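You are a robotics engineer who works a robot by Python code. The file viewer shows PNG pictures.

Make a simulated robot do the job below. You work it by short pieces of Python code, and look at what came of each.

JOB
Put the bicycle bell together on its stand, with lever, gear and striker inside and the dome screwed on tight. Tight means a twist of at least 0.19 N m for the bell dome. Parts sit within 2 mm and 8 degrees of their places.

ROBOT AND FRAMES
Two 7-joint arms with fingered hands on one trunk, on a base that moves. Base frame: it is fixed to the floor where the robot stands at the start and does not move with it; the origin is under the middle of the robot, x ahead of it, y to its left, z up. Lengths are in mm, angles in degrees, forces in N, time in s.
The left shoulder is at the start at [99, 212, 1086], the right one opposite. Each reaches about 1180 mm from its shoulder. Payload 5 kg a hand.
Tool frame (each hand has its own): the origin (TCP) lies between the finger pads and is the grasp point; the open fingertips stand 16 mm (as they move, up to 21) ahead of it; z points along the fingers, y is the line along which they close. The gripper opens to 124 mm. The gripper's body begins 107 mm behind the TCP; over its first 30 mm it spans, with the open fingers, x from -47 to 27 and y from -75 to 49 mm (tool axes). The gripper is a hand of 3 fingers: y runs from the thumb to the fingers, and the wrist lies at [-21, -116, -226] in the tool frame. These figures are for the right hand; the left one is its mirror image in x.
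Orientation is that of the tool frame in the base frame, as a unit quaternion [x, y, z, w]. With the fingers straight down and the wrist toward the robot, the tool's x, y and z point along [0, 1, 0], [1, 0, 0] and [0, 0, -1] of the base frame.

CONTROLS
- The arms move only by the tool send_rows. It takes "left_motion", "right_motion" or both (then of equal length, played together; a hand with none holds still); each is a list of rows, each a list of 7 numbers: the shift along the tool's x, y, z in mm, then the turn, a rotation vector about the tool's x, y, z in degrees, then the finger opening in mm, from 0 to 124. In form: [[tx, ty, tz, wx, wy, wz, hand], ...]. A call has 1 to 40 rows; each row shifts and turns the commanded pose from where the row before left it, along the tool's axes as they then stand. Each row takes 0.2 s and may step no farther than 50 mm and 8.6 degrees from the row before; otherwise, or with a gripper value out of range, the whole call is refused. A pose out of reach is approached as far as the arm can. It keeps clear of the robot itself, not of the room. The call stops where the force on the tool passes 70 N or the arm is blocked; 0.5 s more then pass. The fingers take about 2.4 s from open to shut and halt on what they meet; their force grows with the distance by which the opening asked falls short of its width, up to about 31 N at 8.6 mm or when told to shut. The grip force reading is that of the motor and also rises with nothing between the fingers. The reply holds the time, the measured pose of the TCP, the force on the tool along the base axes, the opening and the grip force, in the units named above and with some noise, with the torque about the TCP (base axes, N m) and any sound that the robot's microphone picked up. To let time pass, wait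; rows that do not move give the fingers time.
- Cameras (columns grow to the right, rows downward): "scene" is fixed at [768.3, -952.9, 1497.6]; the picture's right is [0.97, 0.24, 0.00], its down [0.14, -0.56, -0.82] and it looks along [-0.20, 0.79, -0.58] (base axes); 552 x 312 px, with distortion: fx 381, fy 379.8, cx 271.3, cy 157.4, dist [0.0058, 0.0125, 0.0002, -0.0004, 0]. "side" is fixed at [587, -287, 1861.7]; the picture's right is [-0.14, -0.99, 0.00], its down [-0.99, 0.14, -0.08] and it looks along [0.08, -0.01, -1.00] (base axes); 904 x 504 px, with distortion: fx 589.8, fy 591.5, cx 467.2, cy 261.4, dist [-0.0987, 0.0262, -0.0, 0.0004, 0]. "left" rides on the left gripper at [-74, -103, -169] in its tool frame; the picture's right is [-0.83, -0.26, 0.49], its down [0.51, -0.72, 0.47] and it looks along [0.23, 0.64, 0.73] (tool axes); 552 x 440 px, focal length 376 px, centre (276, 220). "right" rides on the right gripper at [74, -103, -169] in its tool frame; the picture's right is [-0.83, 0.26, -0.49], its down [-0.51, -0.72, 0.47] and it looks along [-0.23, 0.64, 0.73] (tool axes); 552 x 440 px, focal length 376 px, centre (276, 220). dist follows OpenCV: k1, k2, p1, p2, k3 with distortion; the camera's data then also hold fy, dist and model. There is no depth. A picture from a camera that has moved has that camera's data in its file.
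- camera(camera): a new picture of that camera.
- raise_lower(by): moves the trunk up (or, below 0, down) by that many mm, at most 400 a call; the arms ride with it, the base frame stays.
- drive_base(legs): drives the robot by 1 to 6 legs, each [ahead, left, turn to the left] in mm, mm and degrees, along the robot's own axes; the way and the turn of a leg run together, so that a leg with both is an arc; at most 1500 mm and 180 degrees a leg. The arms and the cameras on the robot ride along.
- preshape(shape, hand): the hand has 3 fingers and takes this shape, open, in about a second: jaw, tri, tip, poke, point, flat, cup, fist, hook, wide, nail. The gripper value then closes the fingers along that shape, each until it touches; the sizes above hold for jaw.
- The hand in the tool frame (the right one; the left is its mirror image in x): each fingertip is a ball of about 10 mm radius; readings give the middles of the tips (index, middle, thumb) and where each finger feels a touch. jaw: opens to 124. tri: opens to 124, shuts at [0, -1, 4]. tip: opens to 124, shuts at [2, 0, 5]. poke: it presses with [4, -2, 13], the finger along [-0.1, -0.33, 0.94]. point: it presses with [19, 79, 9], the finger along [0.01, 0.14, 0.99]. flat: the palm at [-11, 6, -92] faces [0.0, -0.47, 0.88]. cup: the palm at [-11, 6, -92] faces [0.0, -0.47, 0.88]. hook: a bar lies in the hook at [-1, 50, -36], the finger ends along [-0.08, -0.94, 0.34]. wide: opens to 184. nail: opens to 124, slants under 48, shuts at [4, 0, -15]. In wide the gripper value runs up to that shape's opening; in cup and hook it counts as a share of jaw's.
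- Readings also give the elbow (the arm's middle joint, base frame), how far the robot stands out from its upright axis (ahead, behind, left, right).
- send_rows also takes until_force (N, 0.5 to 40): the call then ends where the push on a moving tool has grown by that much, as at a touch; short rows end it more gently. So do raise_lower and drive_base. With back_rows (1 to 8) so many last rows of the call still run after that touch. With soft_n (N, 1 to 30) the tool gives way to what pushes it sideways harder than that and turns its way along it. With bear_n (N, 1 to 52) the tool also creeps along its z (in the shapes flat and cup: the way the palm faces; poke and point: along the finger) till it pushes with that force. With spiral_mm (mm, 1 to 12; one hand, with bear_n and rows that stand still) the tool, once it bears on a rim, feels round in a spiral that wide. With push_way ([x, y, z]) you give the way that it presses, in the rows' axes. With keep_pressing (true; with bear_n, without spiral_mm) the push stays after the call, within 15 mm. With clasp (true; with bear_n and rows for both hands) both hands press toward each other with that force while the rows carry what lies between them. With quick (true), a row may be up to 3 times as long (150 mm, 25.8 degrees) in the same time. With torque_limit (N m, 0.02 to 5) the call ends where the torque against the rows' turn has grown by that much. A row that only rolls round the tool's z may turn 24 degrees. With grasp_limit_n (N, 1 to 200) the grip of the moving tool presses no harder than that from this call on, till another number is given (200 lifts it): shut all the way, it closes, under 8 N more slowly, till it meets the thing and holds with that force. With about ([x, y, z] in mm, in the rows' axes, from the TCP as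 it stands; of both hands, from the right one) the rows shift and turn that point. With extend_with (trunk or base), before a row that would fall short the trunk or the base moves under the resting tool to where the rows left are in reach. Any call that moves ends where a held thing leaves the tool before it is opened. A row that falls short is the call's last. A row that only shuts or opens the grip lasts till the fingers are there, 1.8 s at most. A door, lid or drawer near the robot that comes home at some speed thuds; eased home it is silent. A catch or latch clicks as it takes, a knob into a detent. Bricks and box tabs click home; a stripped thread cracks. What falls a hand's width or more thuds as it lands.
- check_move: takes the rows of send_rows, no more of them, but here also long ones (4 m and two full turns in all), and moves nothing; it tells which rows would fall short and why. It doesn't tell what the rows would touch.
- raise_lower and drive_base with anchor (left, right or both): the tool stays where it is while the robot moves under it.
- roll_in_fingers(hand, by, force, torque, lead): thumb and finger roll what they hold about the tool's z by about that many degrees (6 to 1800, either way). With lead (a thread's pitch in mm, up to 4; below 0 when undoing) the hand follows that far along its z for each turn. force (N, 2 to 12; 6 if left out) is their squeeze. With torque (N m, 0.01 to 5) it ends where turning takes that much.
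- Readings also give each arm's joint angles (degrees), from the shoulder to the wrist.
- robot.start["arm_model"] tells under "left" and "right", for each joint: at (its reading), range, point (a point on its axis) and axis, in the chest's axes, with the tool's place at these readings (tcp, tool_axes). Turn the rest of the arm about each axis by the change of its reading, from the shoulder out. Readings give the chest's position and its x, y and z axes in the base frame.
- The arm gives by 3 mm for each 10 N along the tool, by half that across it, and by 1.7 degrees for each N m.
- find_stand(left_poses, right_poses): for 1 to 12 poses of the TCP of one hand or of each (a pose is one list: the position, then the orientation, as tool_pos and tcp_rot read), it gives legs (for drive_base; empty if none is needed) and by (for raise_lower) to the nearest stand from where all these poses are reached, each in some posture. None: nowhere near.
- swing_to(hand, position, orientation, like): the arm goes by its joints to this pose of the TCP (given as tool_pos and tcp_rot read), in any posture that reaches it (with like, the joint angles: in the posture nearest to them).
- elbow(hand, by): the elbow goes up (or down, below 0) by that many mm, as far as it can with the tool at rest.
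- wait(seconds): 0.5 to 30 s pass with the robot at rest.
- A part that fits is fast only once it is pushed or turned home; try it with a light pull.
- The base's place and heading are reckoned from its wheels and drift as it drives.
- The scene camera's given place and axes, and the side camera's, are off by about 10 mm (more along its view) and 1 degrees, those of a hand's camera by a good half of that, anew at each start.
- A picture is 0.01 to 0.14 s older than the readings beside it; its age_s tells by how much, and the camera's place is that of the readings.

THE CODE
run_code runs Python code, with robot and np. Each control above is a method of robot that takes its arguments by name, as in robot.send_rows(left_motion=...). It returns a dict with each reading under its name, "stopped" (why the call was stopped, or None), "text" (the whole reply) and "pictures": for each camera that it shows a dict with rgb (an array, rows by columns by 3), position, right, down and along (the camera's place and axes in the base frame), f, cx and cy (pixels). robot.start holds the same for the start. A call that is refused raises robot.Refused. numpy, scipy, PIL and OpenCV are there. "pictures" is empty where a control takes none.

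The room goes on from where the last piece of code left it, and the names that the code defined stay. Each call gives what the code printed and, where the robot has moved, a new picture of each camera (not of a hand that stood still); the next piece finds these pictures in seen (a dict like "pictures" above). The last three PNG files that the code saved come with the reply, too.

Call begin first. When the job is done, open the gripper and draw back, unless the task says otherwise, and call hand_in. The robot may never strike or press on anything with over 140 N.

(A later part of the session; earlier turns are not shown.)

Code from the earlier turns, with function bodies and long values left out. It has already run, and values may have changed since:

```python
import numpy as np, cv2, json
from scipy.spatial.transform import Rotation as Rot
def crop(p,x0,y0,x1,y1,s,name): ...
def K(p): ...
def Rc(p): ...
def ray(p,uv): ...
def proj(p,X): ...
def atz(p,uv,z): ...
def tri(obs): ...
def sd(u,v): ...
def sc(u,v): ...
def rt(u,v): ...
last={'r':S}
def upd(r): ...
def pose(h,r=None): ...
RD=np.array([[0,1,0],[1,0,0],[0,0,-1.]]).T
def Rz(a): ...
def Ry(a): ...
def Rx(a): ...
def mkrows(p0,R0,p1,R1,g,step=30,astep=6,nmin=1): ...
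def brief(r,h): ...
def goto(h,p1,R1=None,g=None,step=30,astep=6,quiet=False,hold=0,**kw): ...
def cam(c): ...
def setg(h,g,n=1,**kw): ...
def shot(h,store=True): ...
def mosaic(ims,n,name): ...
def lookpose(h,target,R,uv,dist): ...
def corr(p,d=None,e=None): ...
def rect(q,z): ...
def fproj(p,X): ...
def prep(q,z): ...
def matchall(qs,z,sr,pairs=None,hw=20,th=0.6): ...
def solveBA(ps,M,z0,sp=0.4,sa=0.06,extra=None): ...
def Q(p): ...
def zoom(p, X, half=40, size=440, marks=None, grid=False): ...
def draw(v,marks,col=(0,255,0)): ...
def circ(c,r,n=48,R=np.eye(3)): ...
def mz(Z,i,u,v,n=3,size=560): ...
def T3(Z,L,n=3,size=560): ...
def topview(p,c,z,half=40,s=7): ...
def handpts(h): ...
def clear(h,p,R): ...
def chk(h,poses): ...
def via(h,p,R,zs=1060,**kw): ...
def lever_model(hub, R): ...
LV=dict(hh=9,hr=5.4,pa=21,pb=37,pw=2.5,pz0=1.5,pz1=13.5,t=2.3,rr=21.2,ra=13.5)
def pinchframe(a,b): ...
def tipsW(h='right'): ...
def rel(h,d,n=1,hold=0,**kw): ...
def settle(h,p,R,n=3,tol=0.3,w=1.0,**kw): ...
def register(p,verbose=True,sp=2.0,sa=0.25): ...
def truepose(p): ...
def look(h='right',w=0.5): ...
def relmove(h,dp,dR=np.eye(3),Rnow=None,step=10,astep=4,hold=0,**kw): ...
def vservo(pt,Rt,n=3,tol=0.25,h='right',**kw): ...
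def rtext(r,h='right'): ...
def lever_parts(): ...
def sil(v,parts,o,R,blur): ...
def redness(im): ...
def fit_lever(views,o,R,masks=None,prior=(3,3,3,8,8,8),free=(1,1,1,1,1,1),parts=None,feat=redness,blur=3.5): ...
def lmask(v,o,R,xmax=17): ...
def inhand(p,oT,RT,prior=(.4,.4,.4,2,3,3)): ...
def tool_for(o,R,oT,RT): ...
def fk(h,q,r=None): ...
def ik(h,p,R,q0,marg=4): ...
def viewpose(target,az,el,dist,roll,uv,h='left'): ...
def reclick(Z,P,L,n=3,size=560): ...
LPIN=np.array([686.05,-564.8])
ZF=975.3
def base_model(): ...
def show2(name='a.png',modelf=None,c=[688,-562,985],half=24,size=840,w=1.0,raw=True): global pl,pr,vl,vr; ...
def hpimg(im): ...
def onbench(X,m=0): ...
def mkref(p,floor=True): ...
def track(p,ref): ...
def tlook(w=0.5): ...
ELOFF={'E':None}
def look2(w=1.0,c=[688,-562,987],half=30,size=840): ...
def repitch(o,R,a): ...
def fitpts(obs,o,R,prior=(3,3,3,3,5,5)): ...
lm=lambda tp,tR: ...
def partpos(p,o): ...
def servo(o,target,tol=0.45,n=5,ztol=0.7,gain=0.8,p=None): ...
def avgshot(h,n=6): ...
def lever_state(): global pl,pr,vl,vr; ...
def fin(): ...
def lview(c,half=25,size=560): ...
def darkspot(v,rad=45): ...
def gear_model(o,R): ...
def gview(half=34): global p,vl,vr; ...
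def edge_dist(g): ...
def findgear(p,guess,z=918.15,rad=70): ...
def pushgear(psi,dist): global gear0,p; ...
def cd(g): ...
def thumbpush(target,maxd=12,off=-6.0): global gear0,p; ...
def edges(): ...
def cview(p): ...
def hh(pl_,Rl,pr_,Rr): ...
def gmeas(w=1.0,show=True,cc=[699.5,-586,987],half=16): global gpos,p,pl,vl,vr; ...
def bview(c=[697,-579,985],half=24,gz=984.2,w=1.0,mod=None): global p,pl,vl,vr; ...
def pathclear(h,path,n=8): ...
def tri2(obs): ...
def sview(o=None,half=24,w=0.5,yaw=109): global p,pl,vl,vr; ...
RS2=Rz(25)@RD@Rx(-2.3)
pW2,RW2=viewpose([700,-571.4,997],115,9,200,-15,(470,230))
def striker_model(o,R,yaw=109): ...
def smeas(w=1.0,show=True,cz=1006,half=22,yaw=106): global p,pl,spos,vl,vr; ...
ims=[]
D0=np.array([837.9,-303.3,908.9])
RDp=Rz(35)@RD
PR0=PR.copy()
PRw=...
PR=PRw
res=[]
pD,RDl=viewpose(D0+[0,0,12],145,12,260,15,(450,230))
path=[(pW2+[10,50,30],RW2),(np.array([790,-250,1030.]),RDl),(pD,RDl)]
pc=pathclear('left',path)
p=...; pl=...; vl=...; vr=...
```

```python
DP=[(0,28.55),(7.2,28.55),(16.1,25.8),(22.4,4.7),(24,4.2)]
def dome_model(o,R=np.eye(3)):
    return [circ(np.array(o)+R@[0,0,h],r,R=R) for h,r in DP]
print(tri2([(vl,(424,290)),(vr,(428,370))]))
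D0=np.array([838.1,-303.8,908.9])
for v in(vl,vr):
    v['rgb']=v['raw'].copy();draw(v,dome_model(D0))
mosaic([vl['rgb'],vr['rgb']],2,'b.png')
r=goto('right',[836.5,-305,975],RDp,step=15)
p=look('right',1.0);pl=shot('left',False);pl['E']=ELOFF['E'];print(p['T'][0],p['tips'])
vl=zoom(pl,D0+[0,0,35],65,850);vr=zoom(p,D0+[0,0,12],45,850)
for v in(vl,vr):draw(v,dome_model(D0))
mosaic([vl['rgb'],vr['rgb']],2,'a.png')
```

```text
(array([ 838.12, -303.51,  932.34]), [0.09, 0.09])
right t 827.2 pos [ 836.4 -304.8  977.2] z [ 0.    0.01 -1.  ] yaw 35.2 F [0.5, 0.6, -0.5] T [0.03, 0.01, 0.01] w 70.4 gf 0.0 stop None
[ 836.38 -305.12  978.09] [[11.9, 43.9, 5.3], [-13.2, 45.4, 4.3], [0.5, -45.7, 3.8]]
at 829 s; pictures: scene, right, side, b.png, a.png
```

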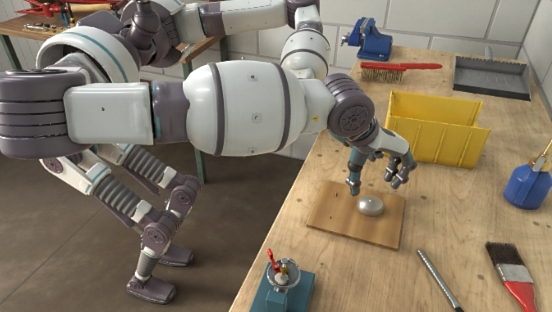

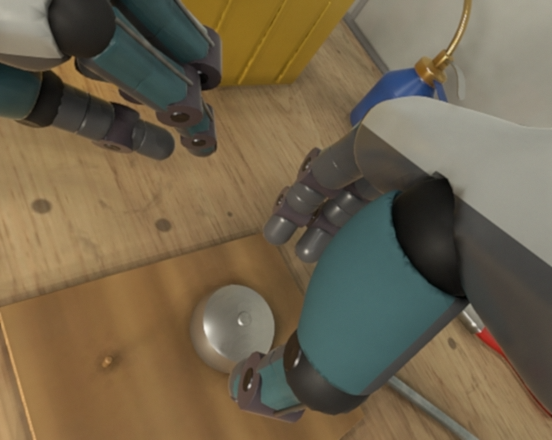

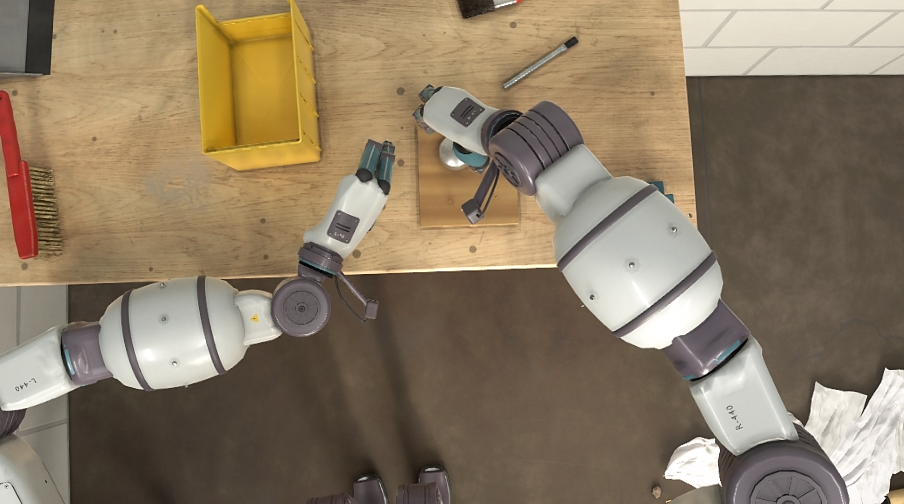

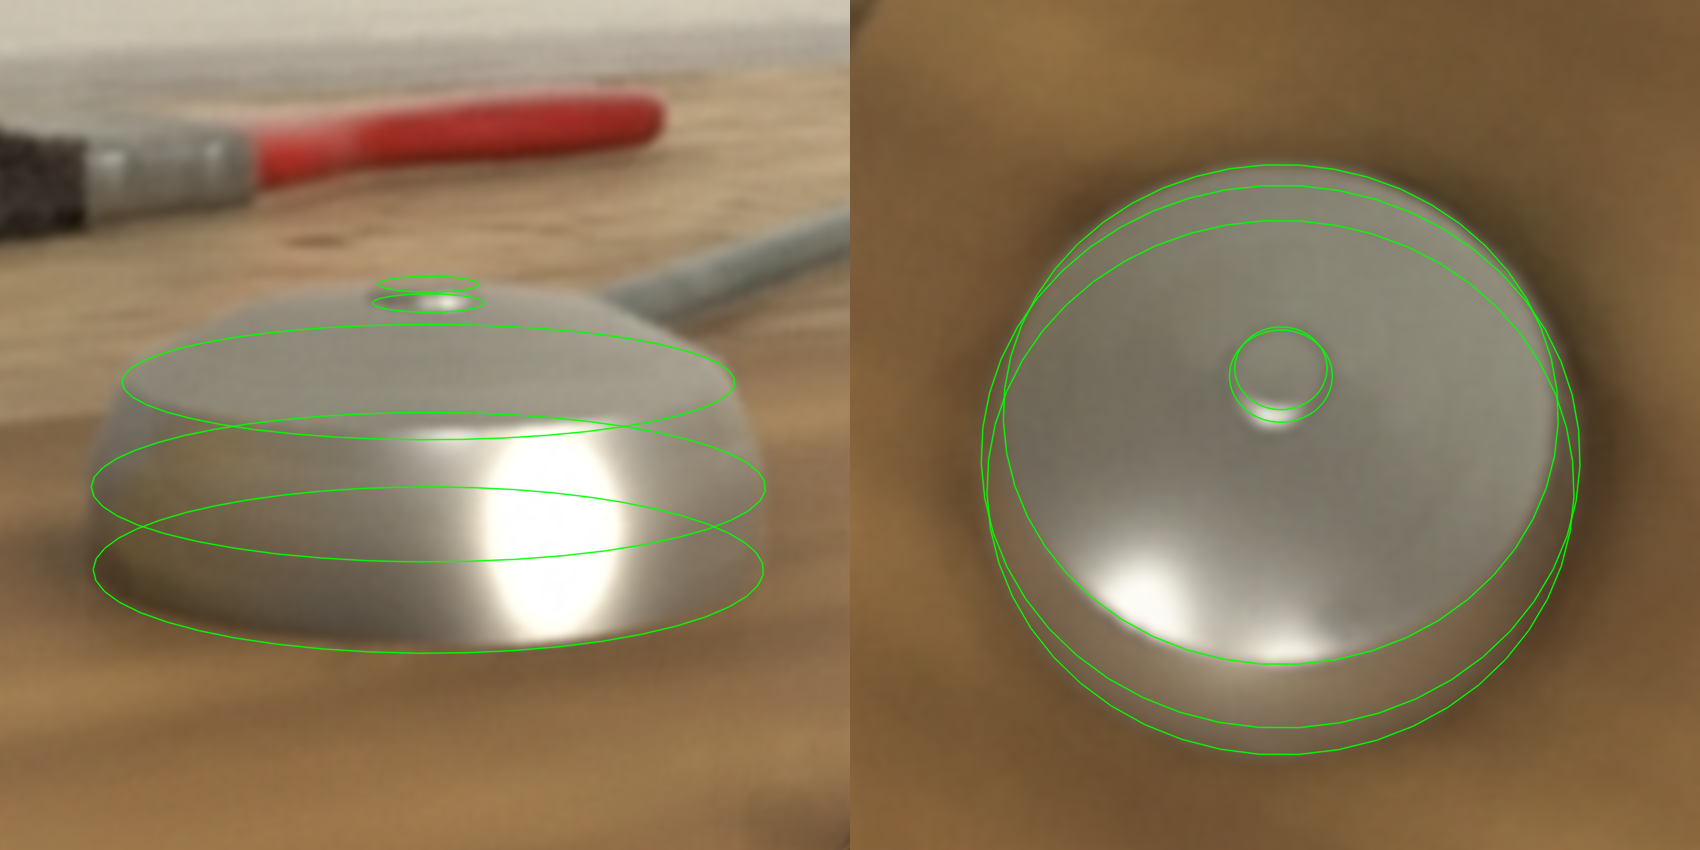

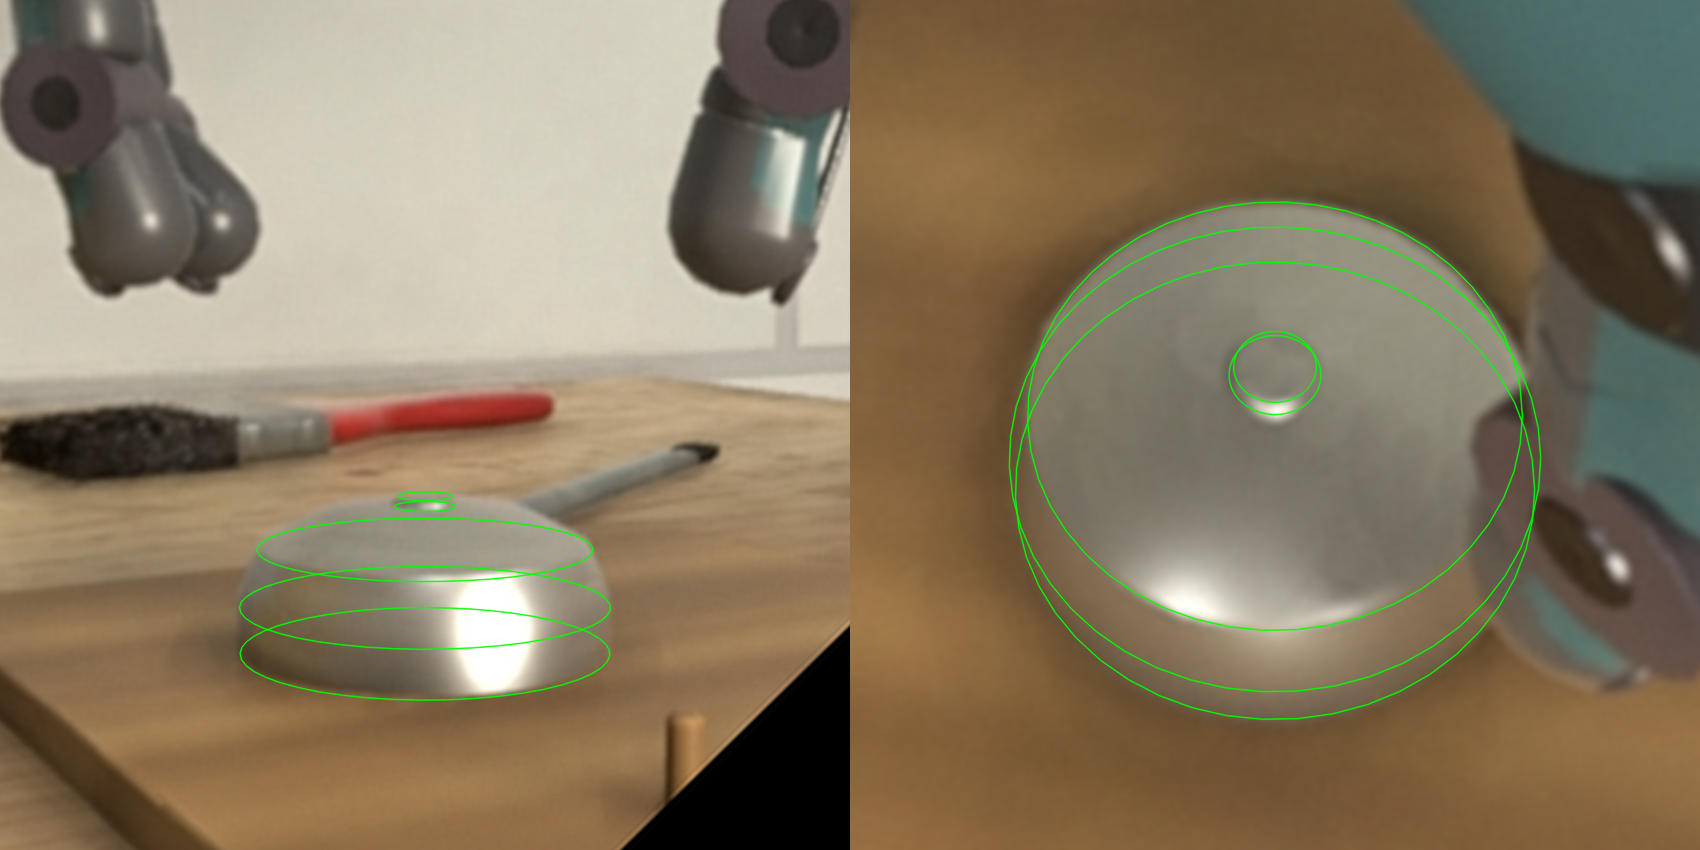

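```python
D0=np.array([838.05,-303.7,908.9]);oD=np.array([-0.3,1.6,17.3])
tgt=D0-RDp@oD;print(tgt)
r=relmove('right',tgt+[0,0,14]-p['T'][0],RDp@p['T'][1].T,p['T'][1],step=6)
r=setg('right',64,3)
p=vservo(tgt+[0,0,4],RDp,1,0.6,step=2)
p=vservo(tgt,RDp,2,0.7,step=1.5)
def dview(o=None,R=np.eye(3),half=48,w=0.5,base=False):
    global p,pl,vr,vl
    p=look('right',w);pl=shot('left',False);pl['E']=ELOFF['E'];tp,tR=p['T']
    o=tp+tR@oD if o is None else o
    vr=zoom(p,o+[0,0,10],half,850);vl=zoom(pl,o+[0,0,10],half,850)
    for v in(vr,vl):
        draw(v,dome_model(o,R))
        if base:draw(v,base_model()[:1],(255,255,0))
    print(tp,'in tool',tR.T@(o-tp),p['tips'],last['r'].get('right_touch'),last['r']['right_mean force'],last['r']['right_grip_force'],p['w'])
    mosaic([vl['rgb'],vr['rgb']],2,'a.png')
dview(D0)
```

```text
[ 836.57 -304.37  926.2 ]
  true [ 835.65 -303.96  939.94] err [ 0.91 -0.41 -9.74] ang 0.35
  true [ 834.96 -304.53  930.18] err [1.61 0.16 0.02] ang 0.37
  true [ 834.94 -304.54  930.2 ] err [ 1.63  0.17 -4.  ] ang 0.37
  true [ 836.43 -304.1   924.99] err [ 0.14 -0.27  1.21] ang 0.34
  true [ 837.14 -303.99  926.04] err [-0.58 -0.38  0.16] ang 0.38
[ 837.15 -303.97  926.06] in tool [-0.3   0.97 17.16] [[11.7, 41.3, 4.7], [-13.2, 42.7, 4.9], [0.5, -42.8, 3.6]] None [-0.29, 0.02, -0.16] 0.1 64.0
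at 840 s; pictures: scene, right, side, a.png
```

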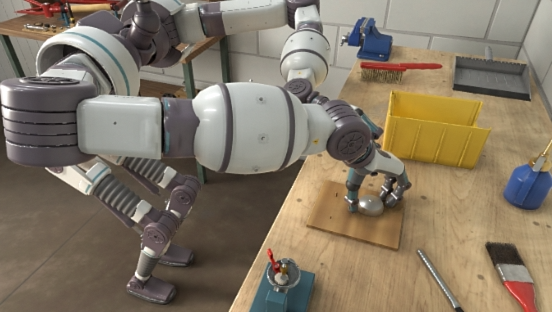

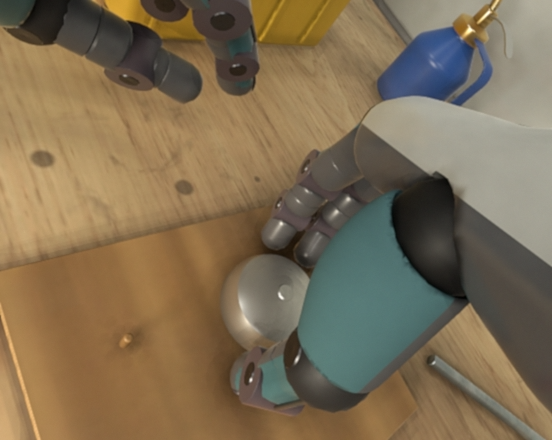

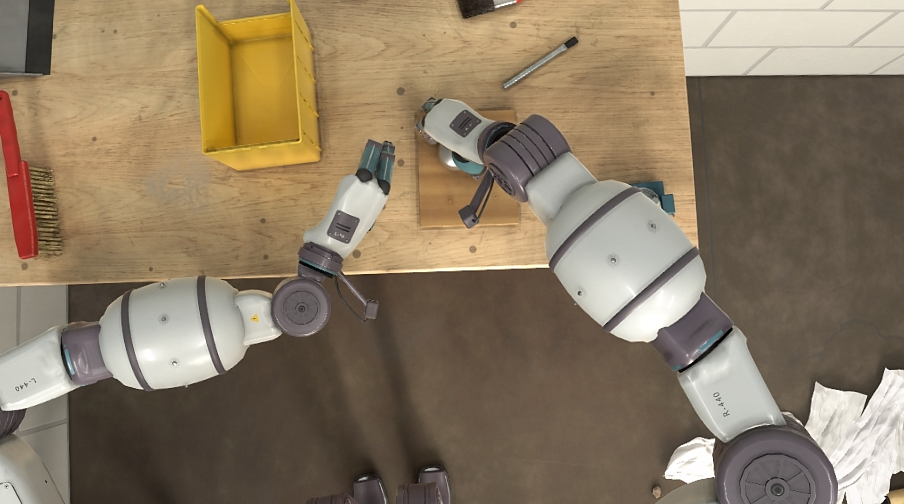

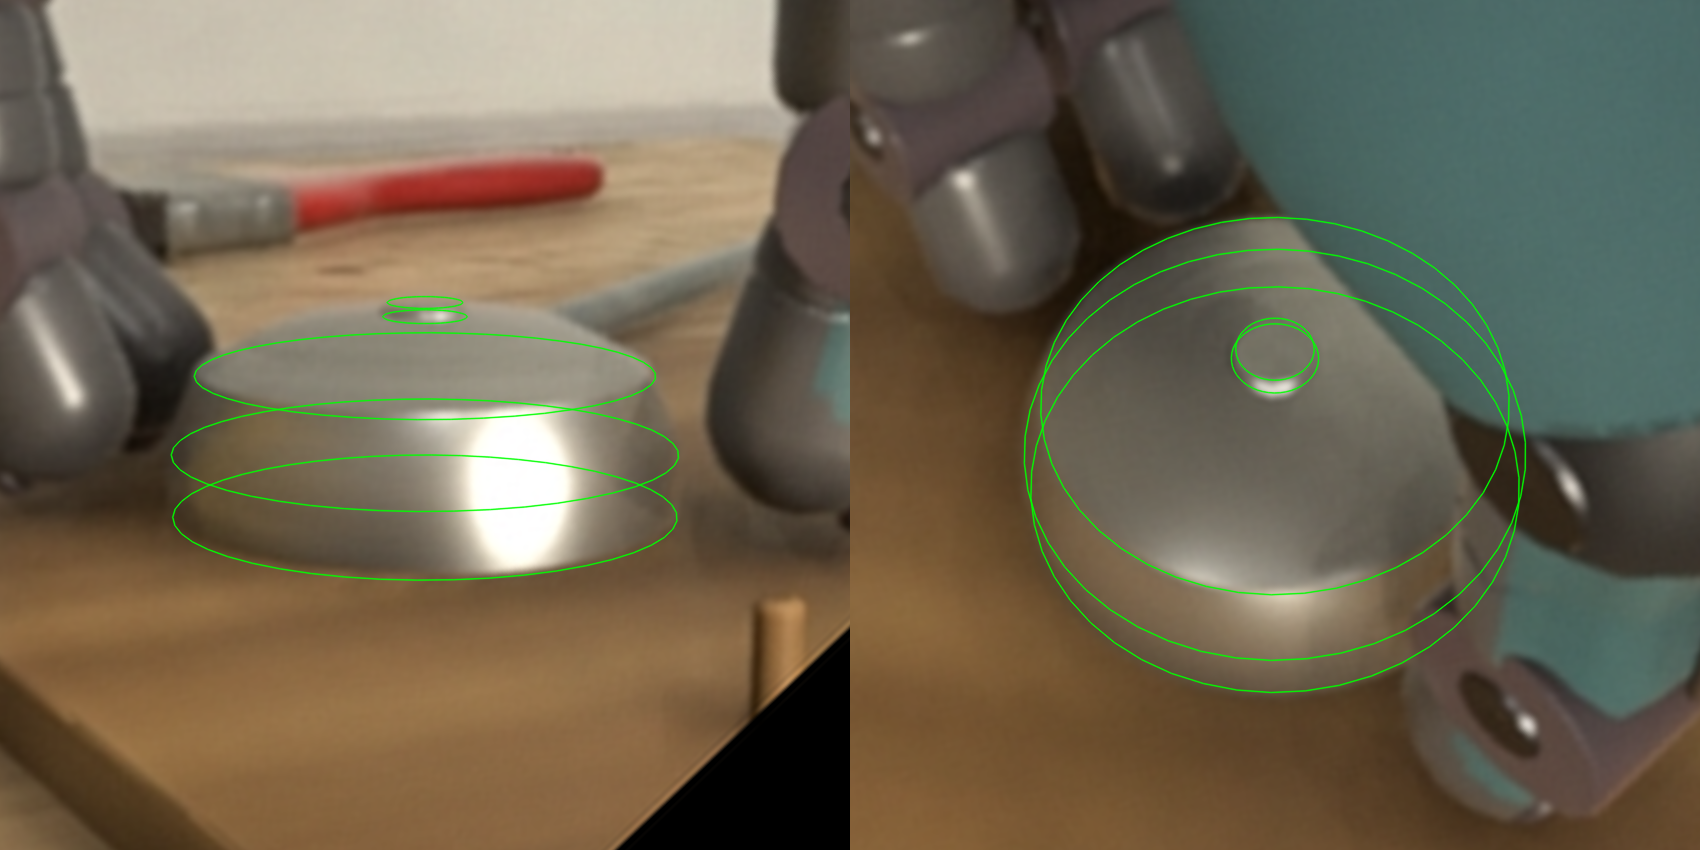

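```python
tgt=D0-RDp@[-0.3,1.5,16.1]
p=vservo(tgt,RDp,2,0.6,step=1)
print(last['r']['right_mean force'])
r=setg('right',0,8,grasp_limit_n=5); print(rtext(r))
dview(D0)
```

```text
true [ 837.13 -303.97  926.04] err [-0.48 -0.35 -1.04] ang 0.38
  true [ 836.15 -304.46  925.06] err [ 0.49  0.14 -0.06] ang 0.34
[0.2, -0.09, 0.47]
t: 845.7
right_tool_pos: [836.9, -303.3, 925.6]
right_tcp_rot: [0.46, 0.888, 0.001, 0.002]
right_wrist_force: [0.0, 1.0, 1.6]
right_mean force: [-0.02, -0.1, 0.81]
right_wrist_torque: [0.04, -0.03, 0.02]
right_grip_width: 47.5
right_grip_force: 5.0
right_shape: tri
right_fingertips: [[12.4, 32.4, 4.9], [-12.7, 32.9, 4.8], [0.2, -38.1, 4.6]]
right_touch: [[9.1, 24.8, 7.3], [-10.3, 26.0, 7.1], [0.0, -27.8, 6.9]]
right_joint angles: [-22.9, 125.0, 53.2, 93.9, 110.0, -41.6, -5.4]
right_elbow: [365.7, -588.4, 1224.7]
right joints allow a turn about the tool's z of: [140.0, -110.0]
None
[ 836.09 -304.31  925.5 ] in tool [-0.59  1.87 16.61] [[12.4, 32.4, 4.9], [-12.7, 32.9, 4.8], [0.2, -38.1, 4.6]] [[8.8, 24.8, 7.3], [-10.2, 26.1, 7.1], [0.2, -28.6, 6.6]] [-0.12, 0.68, 1.18] 4.7 47.5
at 847 s; pictures: scene, right, side, a.png
```

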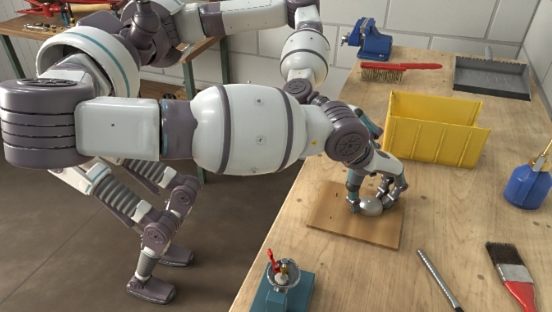

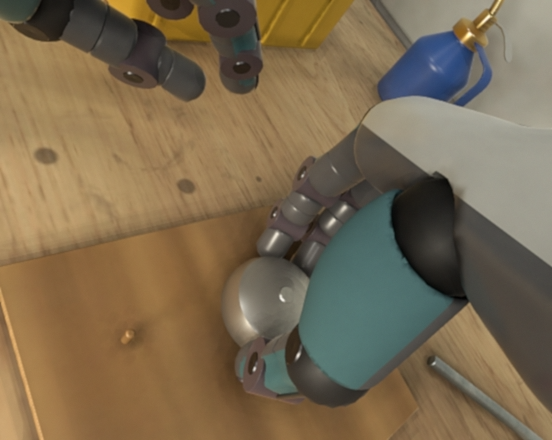

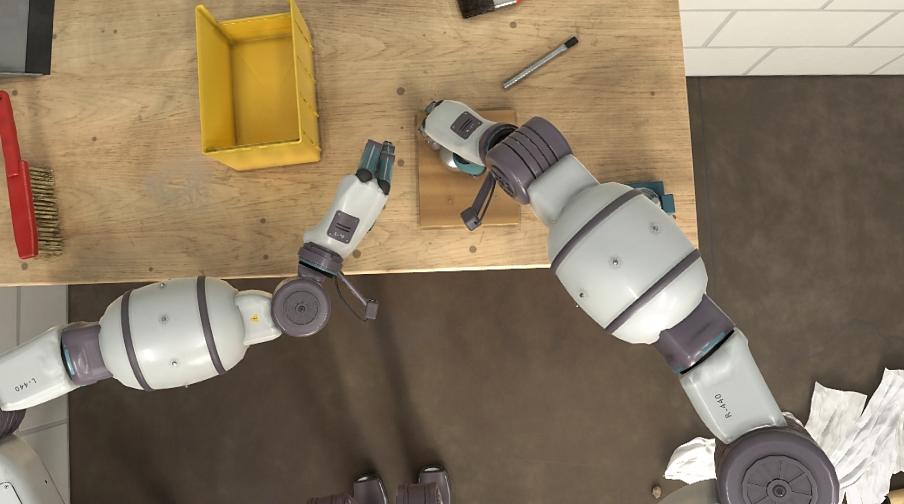

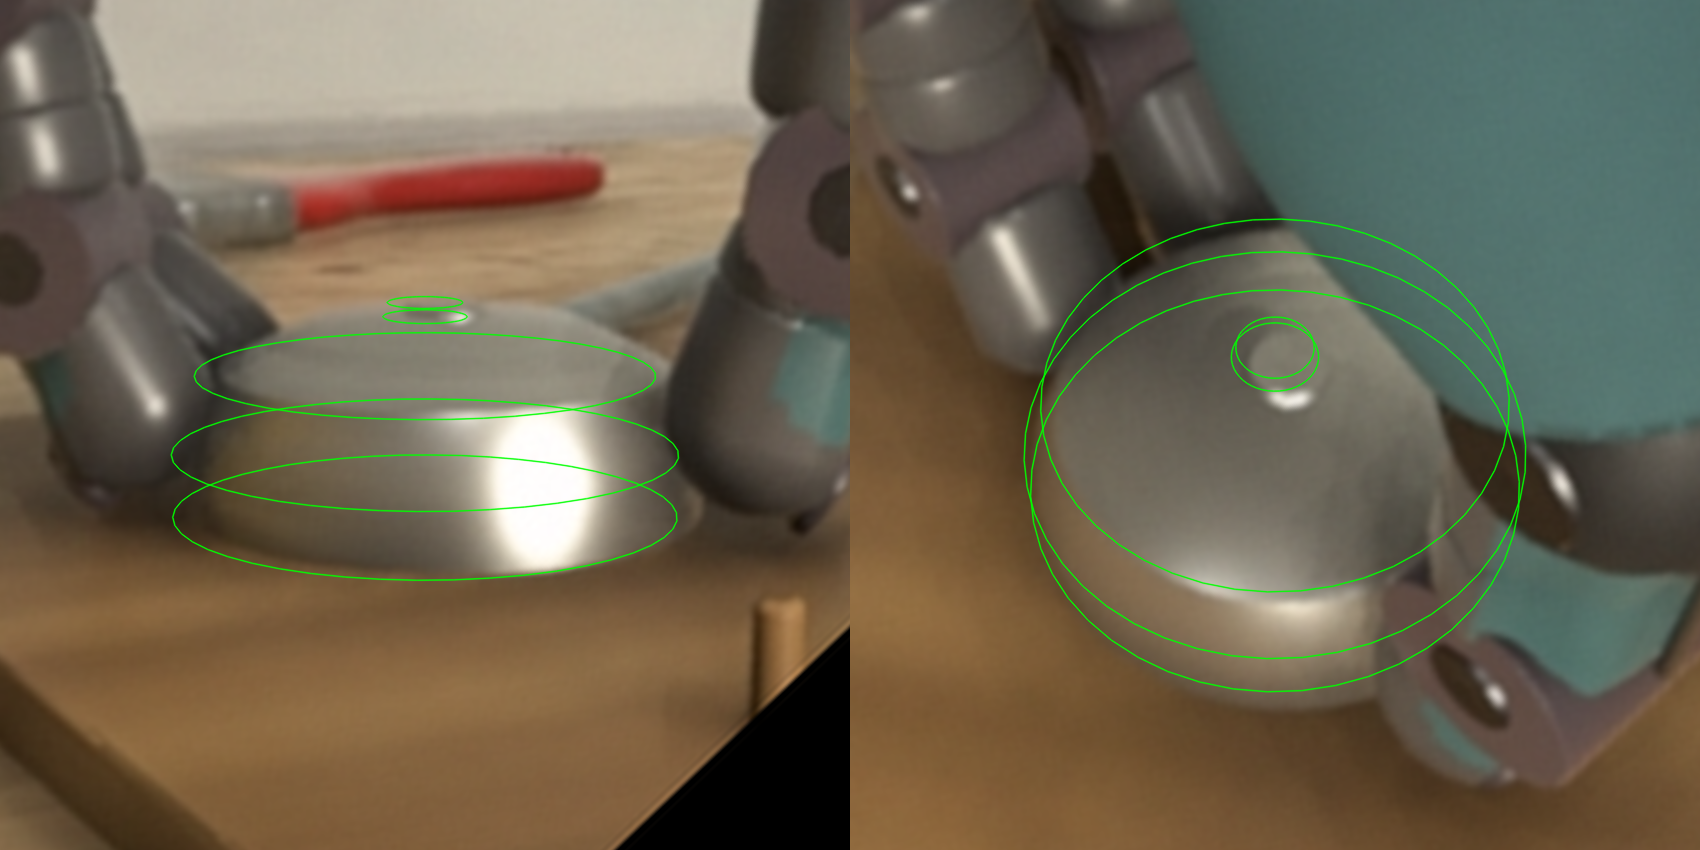

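```python
oD=np.array([-0.5,-0.6,16.6])
r=relmove('right',[0,0,5],step=1.5); print(r['stopped'])
ims=[]
for k in range(2):
    p=look('right',1.0 if k==0 else 5);tp,tR=p['T']
    c=tp+tR@oD
    vr=zoom(p,c+[0,0,10],44,800);vl=lview(c+[0,0,10],44,800)
    for v in(vr,vl):draw(v,dome_model(c))
    ims+=[vl['rgb'],vr['rgb']]
    print(tp,p['tips'],last['r'].get('right_touch'),last['r']['right_grip_force'],p['w'],last['r']['right_mean force'])
mosaic(ims,2,'a.png')
```

```text
None
[ 837.97 -304.08  931.61] [[13.1, 31.3, 5.0], [-12.8, 31.8, 4.0], [0.8, -37.4, 4.2]] [[10.7, 24.7, 7.7], [-10.2, 24.7, 6.4], [0.3, -27.4, 6.7]] 5.0 47.4 [0.06, -0.33, -0.44]
[ 837.98 -304.11  931.58] [[13.1, 31.3, 5.0], [-12.1, 32.0, 4.1], [0.4, -36.8, 4.0]] [[9.6, 25.4, 8.4], [-8.6, 25.0, 7.1], [1.1, -28.8, 7.6]] 5.3 45.5 [0.07, 0.2, -0.45]
at 855 s; pictures: scene, right, side, a.png
```

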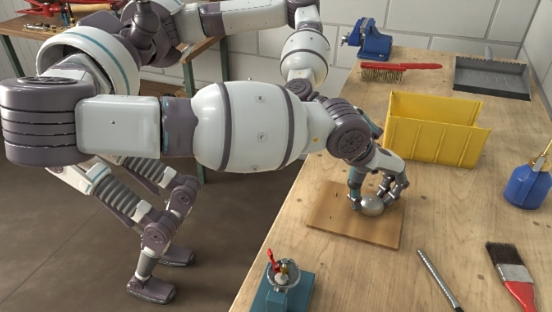

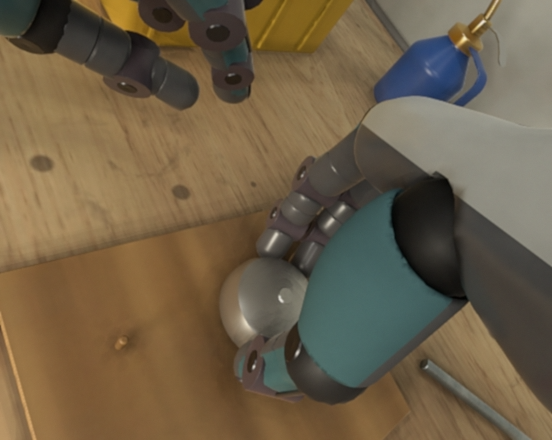

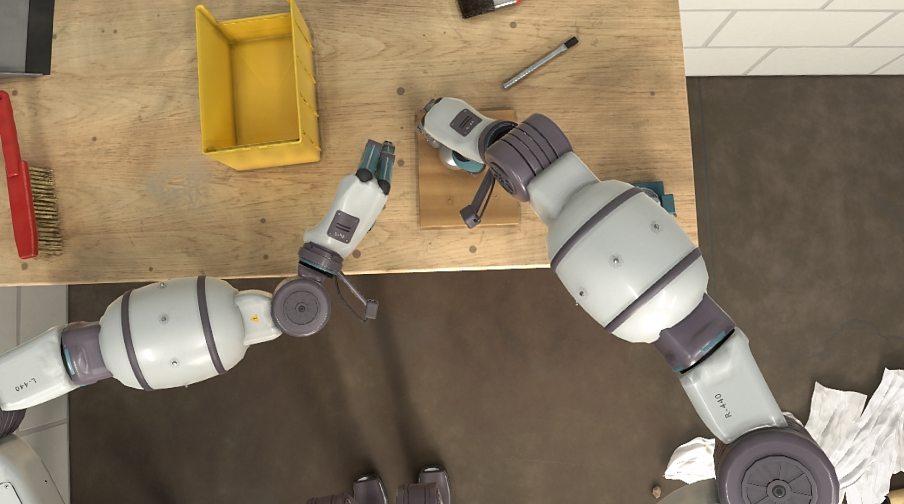

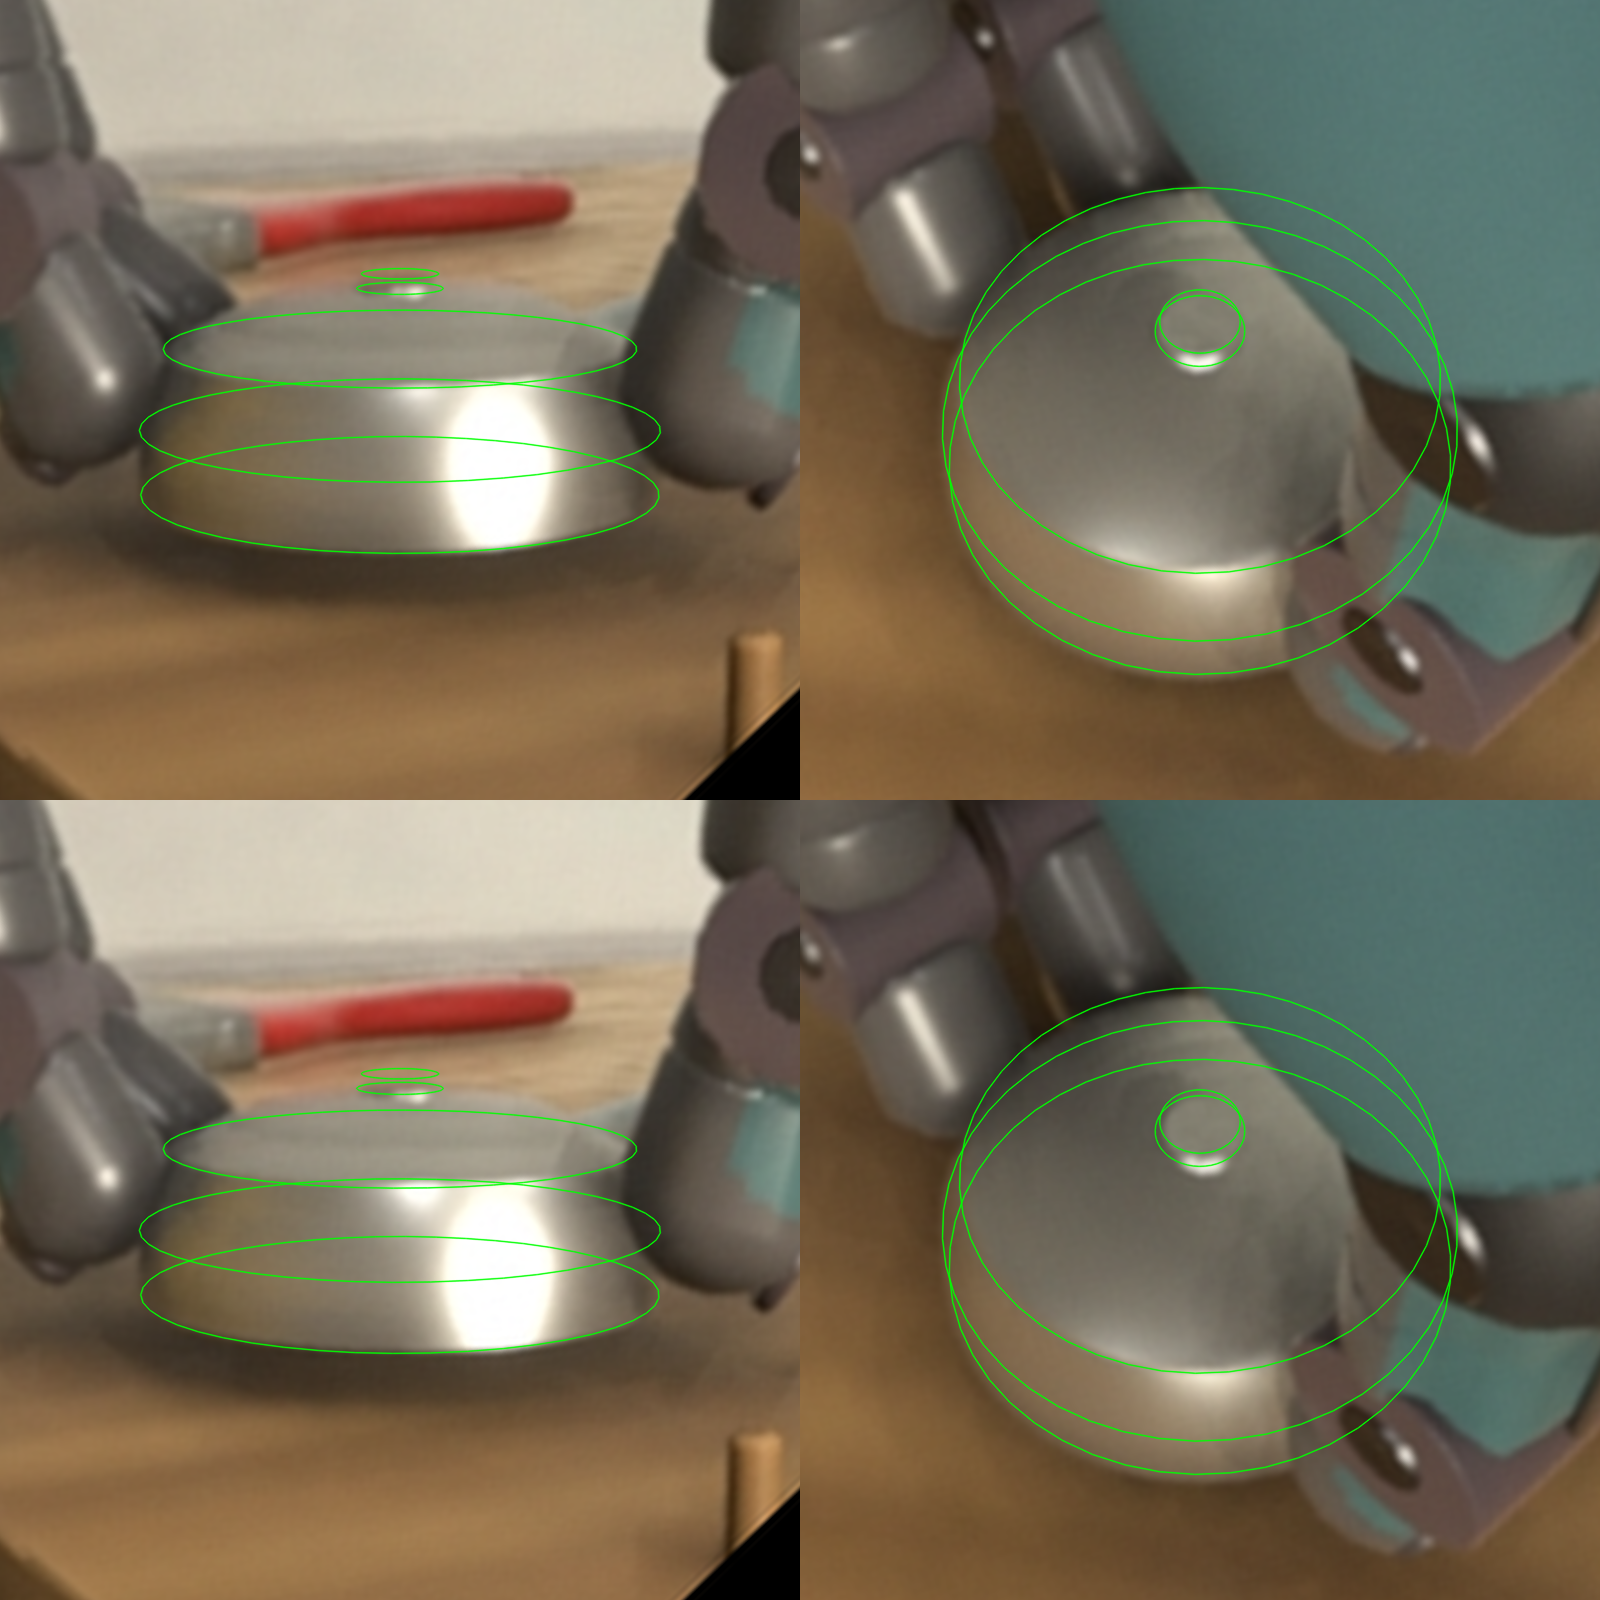

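```python
ims=[]
for k in range(2):
    p=look('right',6);tp,tR=p['T']
    c=tp+tR@oD
    vr=zoom(p,c+[0,0,10],44,800);vl=lview(c+[0,0,10],44,800)
    for v in(vr,vl):draw(v,dome_model(c))
    ims+=[vl['rgb'],vr['rgb']]
    print(tp,p['tips'],last['r'].get('right_touch'),last['r']['right_grip_force'],p['w'],last['r']['right_mean force'])
mosaic(ims,2,'a.png')
```

```text
[ 837.98 -304.07  931.55] [[11.6, 31.0, 4.6], [-13.9, 32.0, 4.5], [0.4, -36.8, 4.0]] [[10.0, 25.1, 7.2], [-10.2, 24.8, 7.9], [1.3, -27.7, 6.9]] 5.0 45.7 [0.23, 0.53, -0.32]
[ 837.96 -304.1   931.6 ] [[11.6, 31.0, 4.6], [-13.9, 32.0, 4.5], [-0.3, -36.9, 3.5]] [[9.6, 24.1, 7.1], [-10.3, 25.2, 7.4], [0.0, -27.2, 7.2]] 4.8 47.1 [-0.36, 0.01, -0.43]
at 868 s; pictures: scene, side, a.png
```

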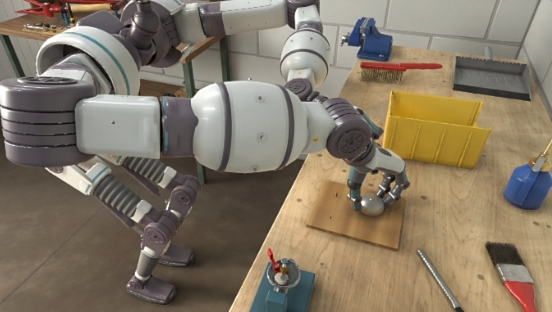

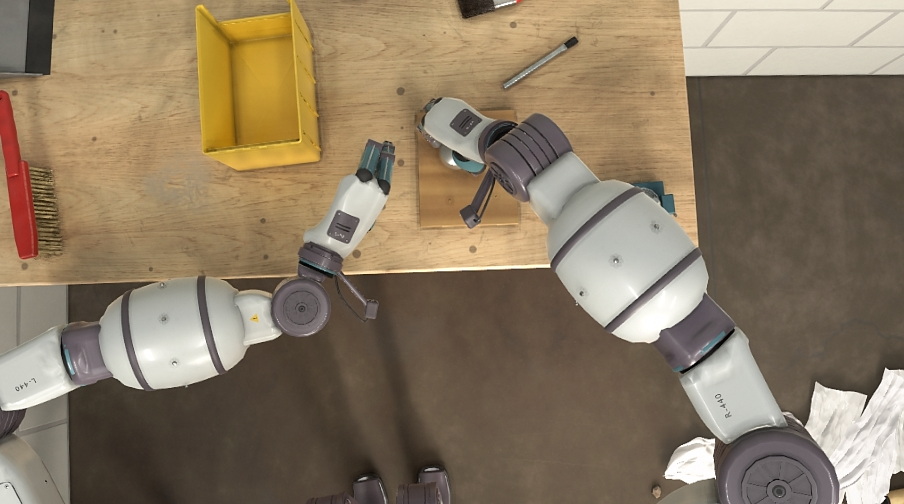

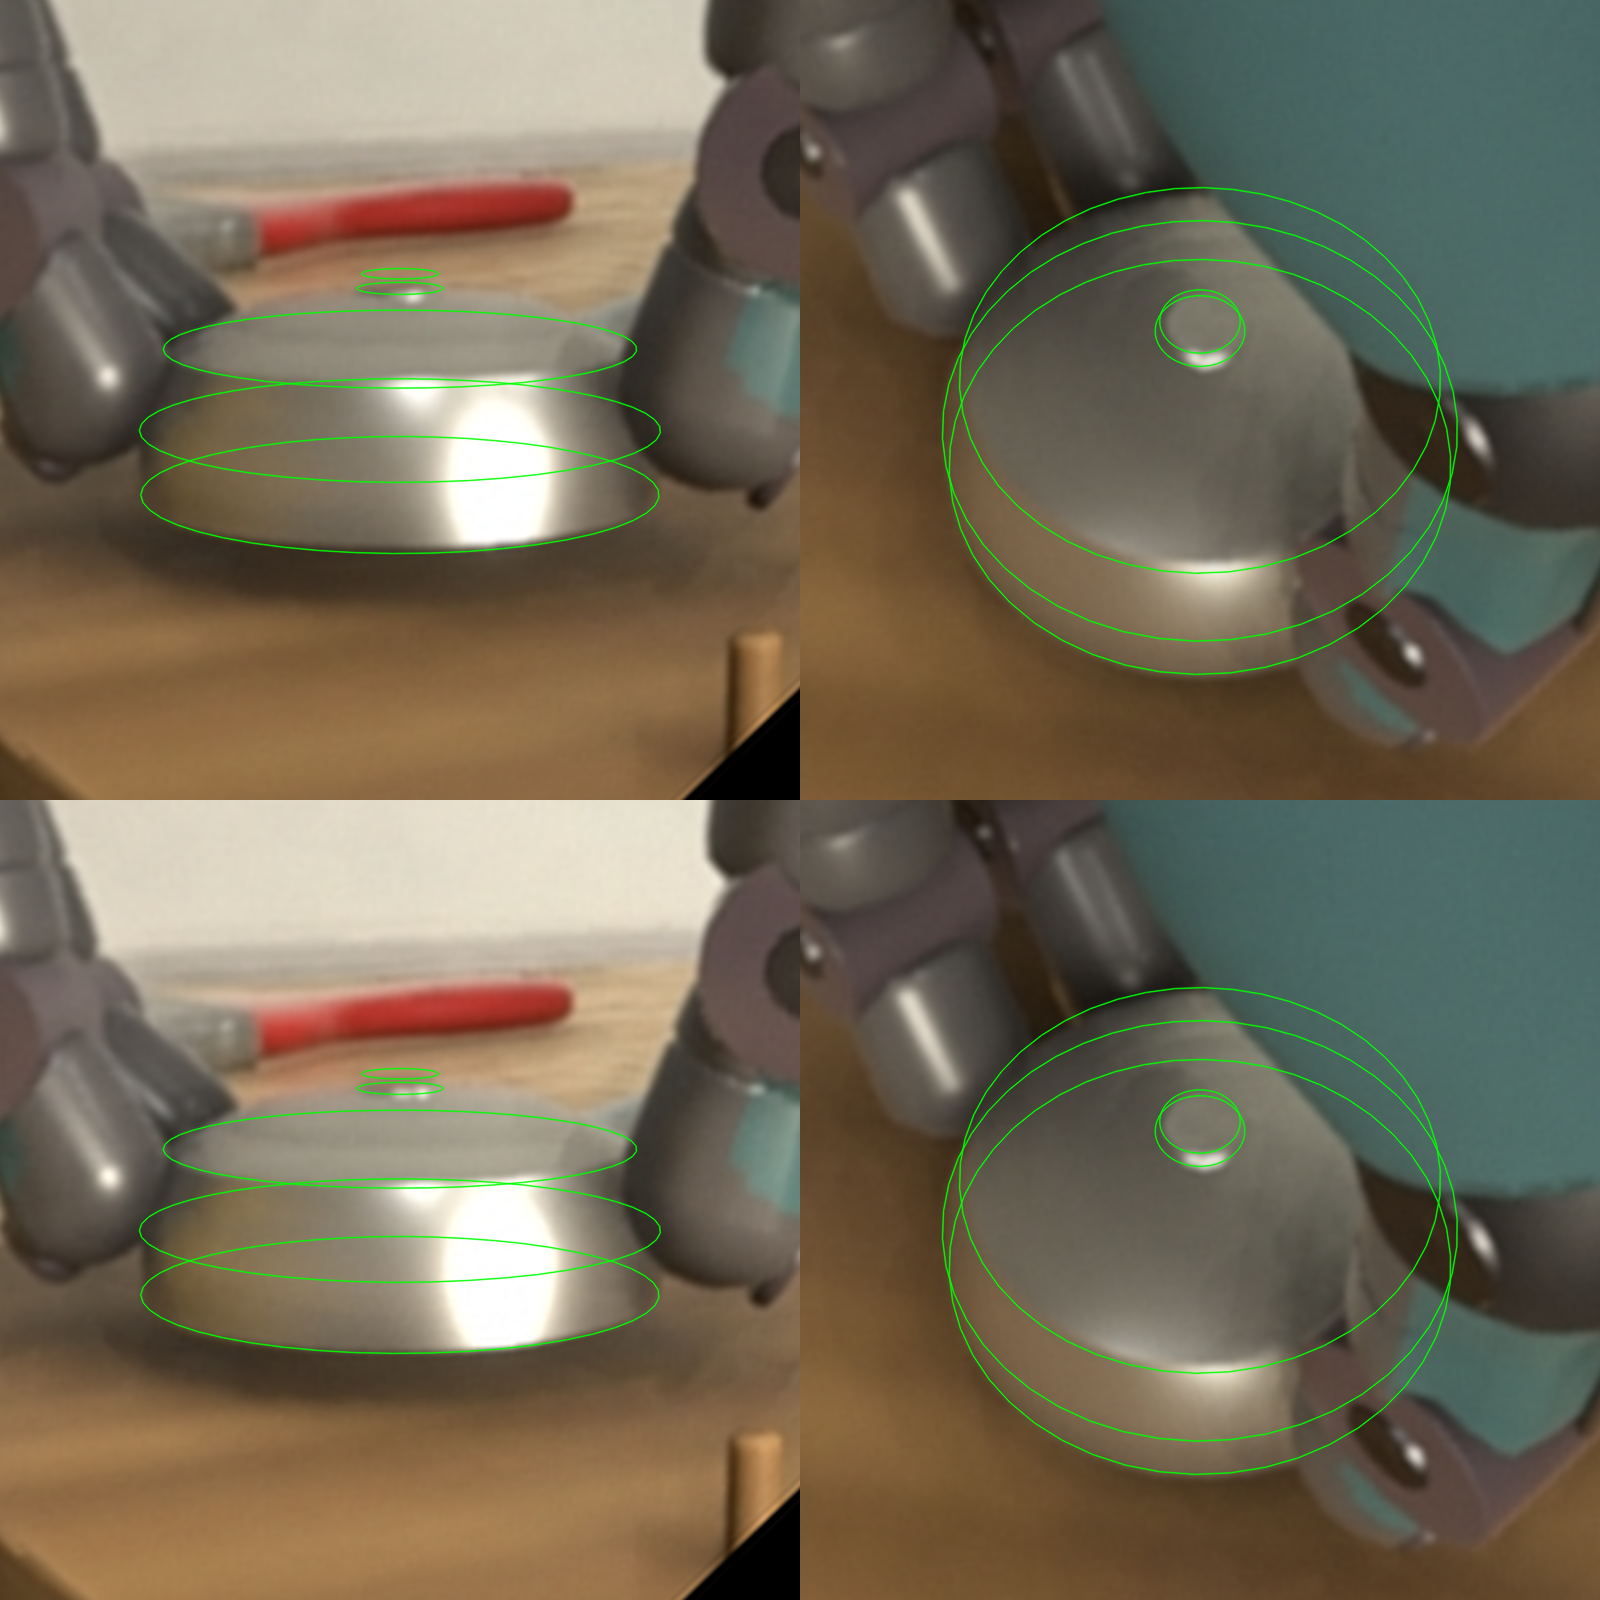

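```python
q=Q(pl);print(q['position'])
for c in ([838,-304,1050],[838,-304,1090],[820,-320,1090],[800,-310,1080],[790,-320,1090]):
    c=np.array(c,float);d=c-q['position'];print(c,fproj(q,c)[0],np.degrees(np.arctan2(d[2],np.hypot(d[0],d[1]))),hh(*pose('left'),c+[0,0,17],RDp))
print(chk('right',[(np.array([838,-304,1000.]),RDp),(np.array([800,-310,1097.]),RDp)]))
```

```text
[ 633.55 -155.98  973.17]
[ 838. -304. 1050.] [300.14  92.74] 16.92940198577429 66.19704962335997
[ 838. -304. 1090.] [256.97  55.09] 24.83733520735049 84.84002214702676
[ 820. -320. 1090.] [276.7   21.92] 25.195255452647967 88.19831381811433
[ 800. -310. 1080.] [282.36  12.92] 25.22388638773721 69.40593067995272
[ 790. -320. 1090.] [284.14 -20.82] 27.267186148743505 82.06363057656442
every row is in reach
right fingertips at the last pose, as now bent (base frame): [[817.0, -284.0, 1092.0], [833.0, -304.0, 1092.0], [769.0, -333.0, 1093.0]]
at 868 s; pictures: scene, side
```

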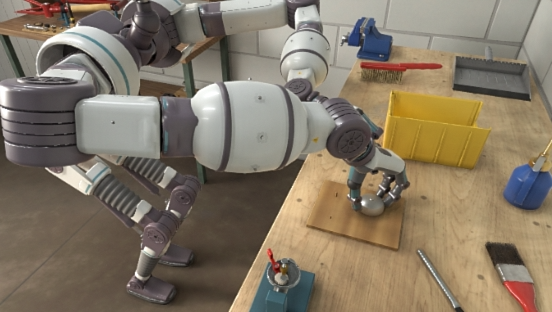

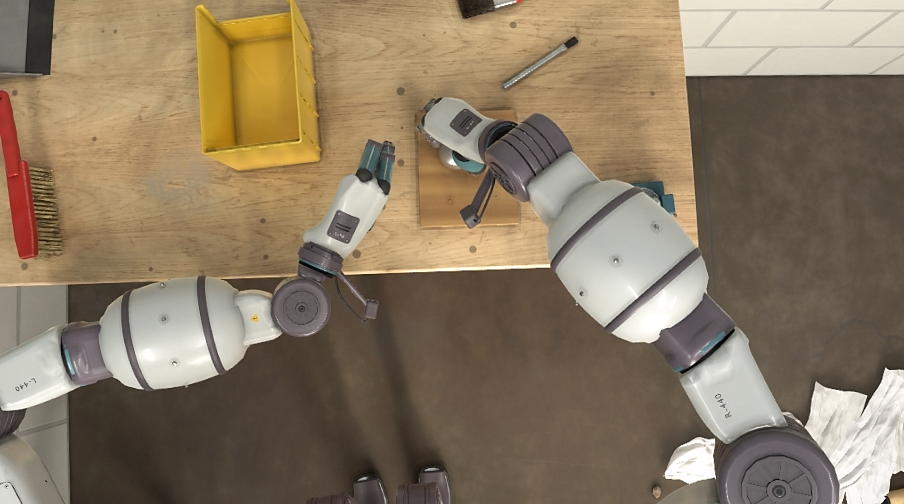

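```python
Rt=Rot.from_rotvec(np.array([0.59,0.81,0])*18,degrees=True).as_matrix()@RDp
t=chk('right',[(np.array([838,-304,1000.]),RDp),(np.array([838,-310,1085.]),Rt)]);print(t)
if t.startswith('every'):
    r=goto('right',[838,-304,1000],RDp,step=12)
    r=goto('right',[838,-310,1085],Rt,step=15,astep=3)
    p=look('right',1.0);pl=shot('left',False);pl['E']=ELOFF['E'];tp,tR=p['T'];c=tp+tR@oD;Rd=tR@RD.T
    vl=zoom(pl,c+[0,0,8],40,850);draw(vl,dome_model(c,Rd)[:1]+[np.array([c+Rd@[0,0,h]+vl['right']*s for s in(-2,2)]) for h in(0,5,10,15,20)])
    mosaic([vl['rgb'],vl['raw']],2,'a.png');print(last['r']['right_touch'])
```

```text
every row is in reach
right fingertips at the last pose, as now bent (base frame): [[854.0, -283.0, 1080.0], [868.0, -303.0, 1073.0], [806.0, -333.0, 1085.0]]
right t 869.8 pos [ 836.8 -305.6 1000.3] z [-0. -0. -1.] yaw 34.7 F [-0.2, 0.3, -1.0] T [-0.01, 0.02, 0.0] w 46.0 gf 5.2 stop None
right t 871.5 pos [ 835.8 -309.2 1085.9] z [-0.25  0.18 -0.95] yaw 36.2 F [0.4, 0.1, -1.0] T [-0.01, 0.04, -0.01] w 45.5 gf 5.2 stop None
[[8.7, 24.5, 6.6], [-10.2, 25.9, 7.2], [0.9, -27.8, 7.3]]
at 873 s; pictures: scene, right, side, a.png
```

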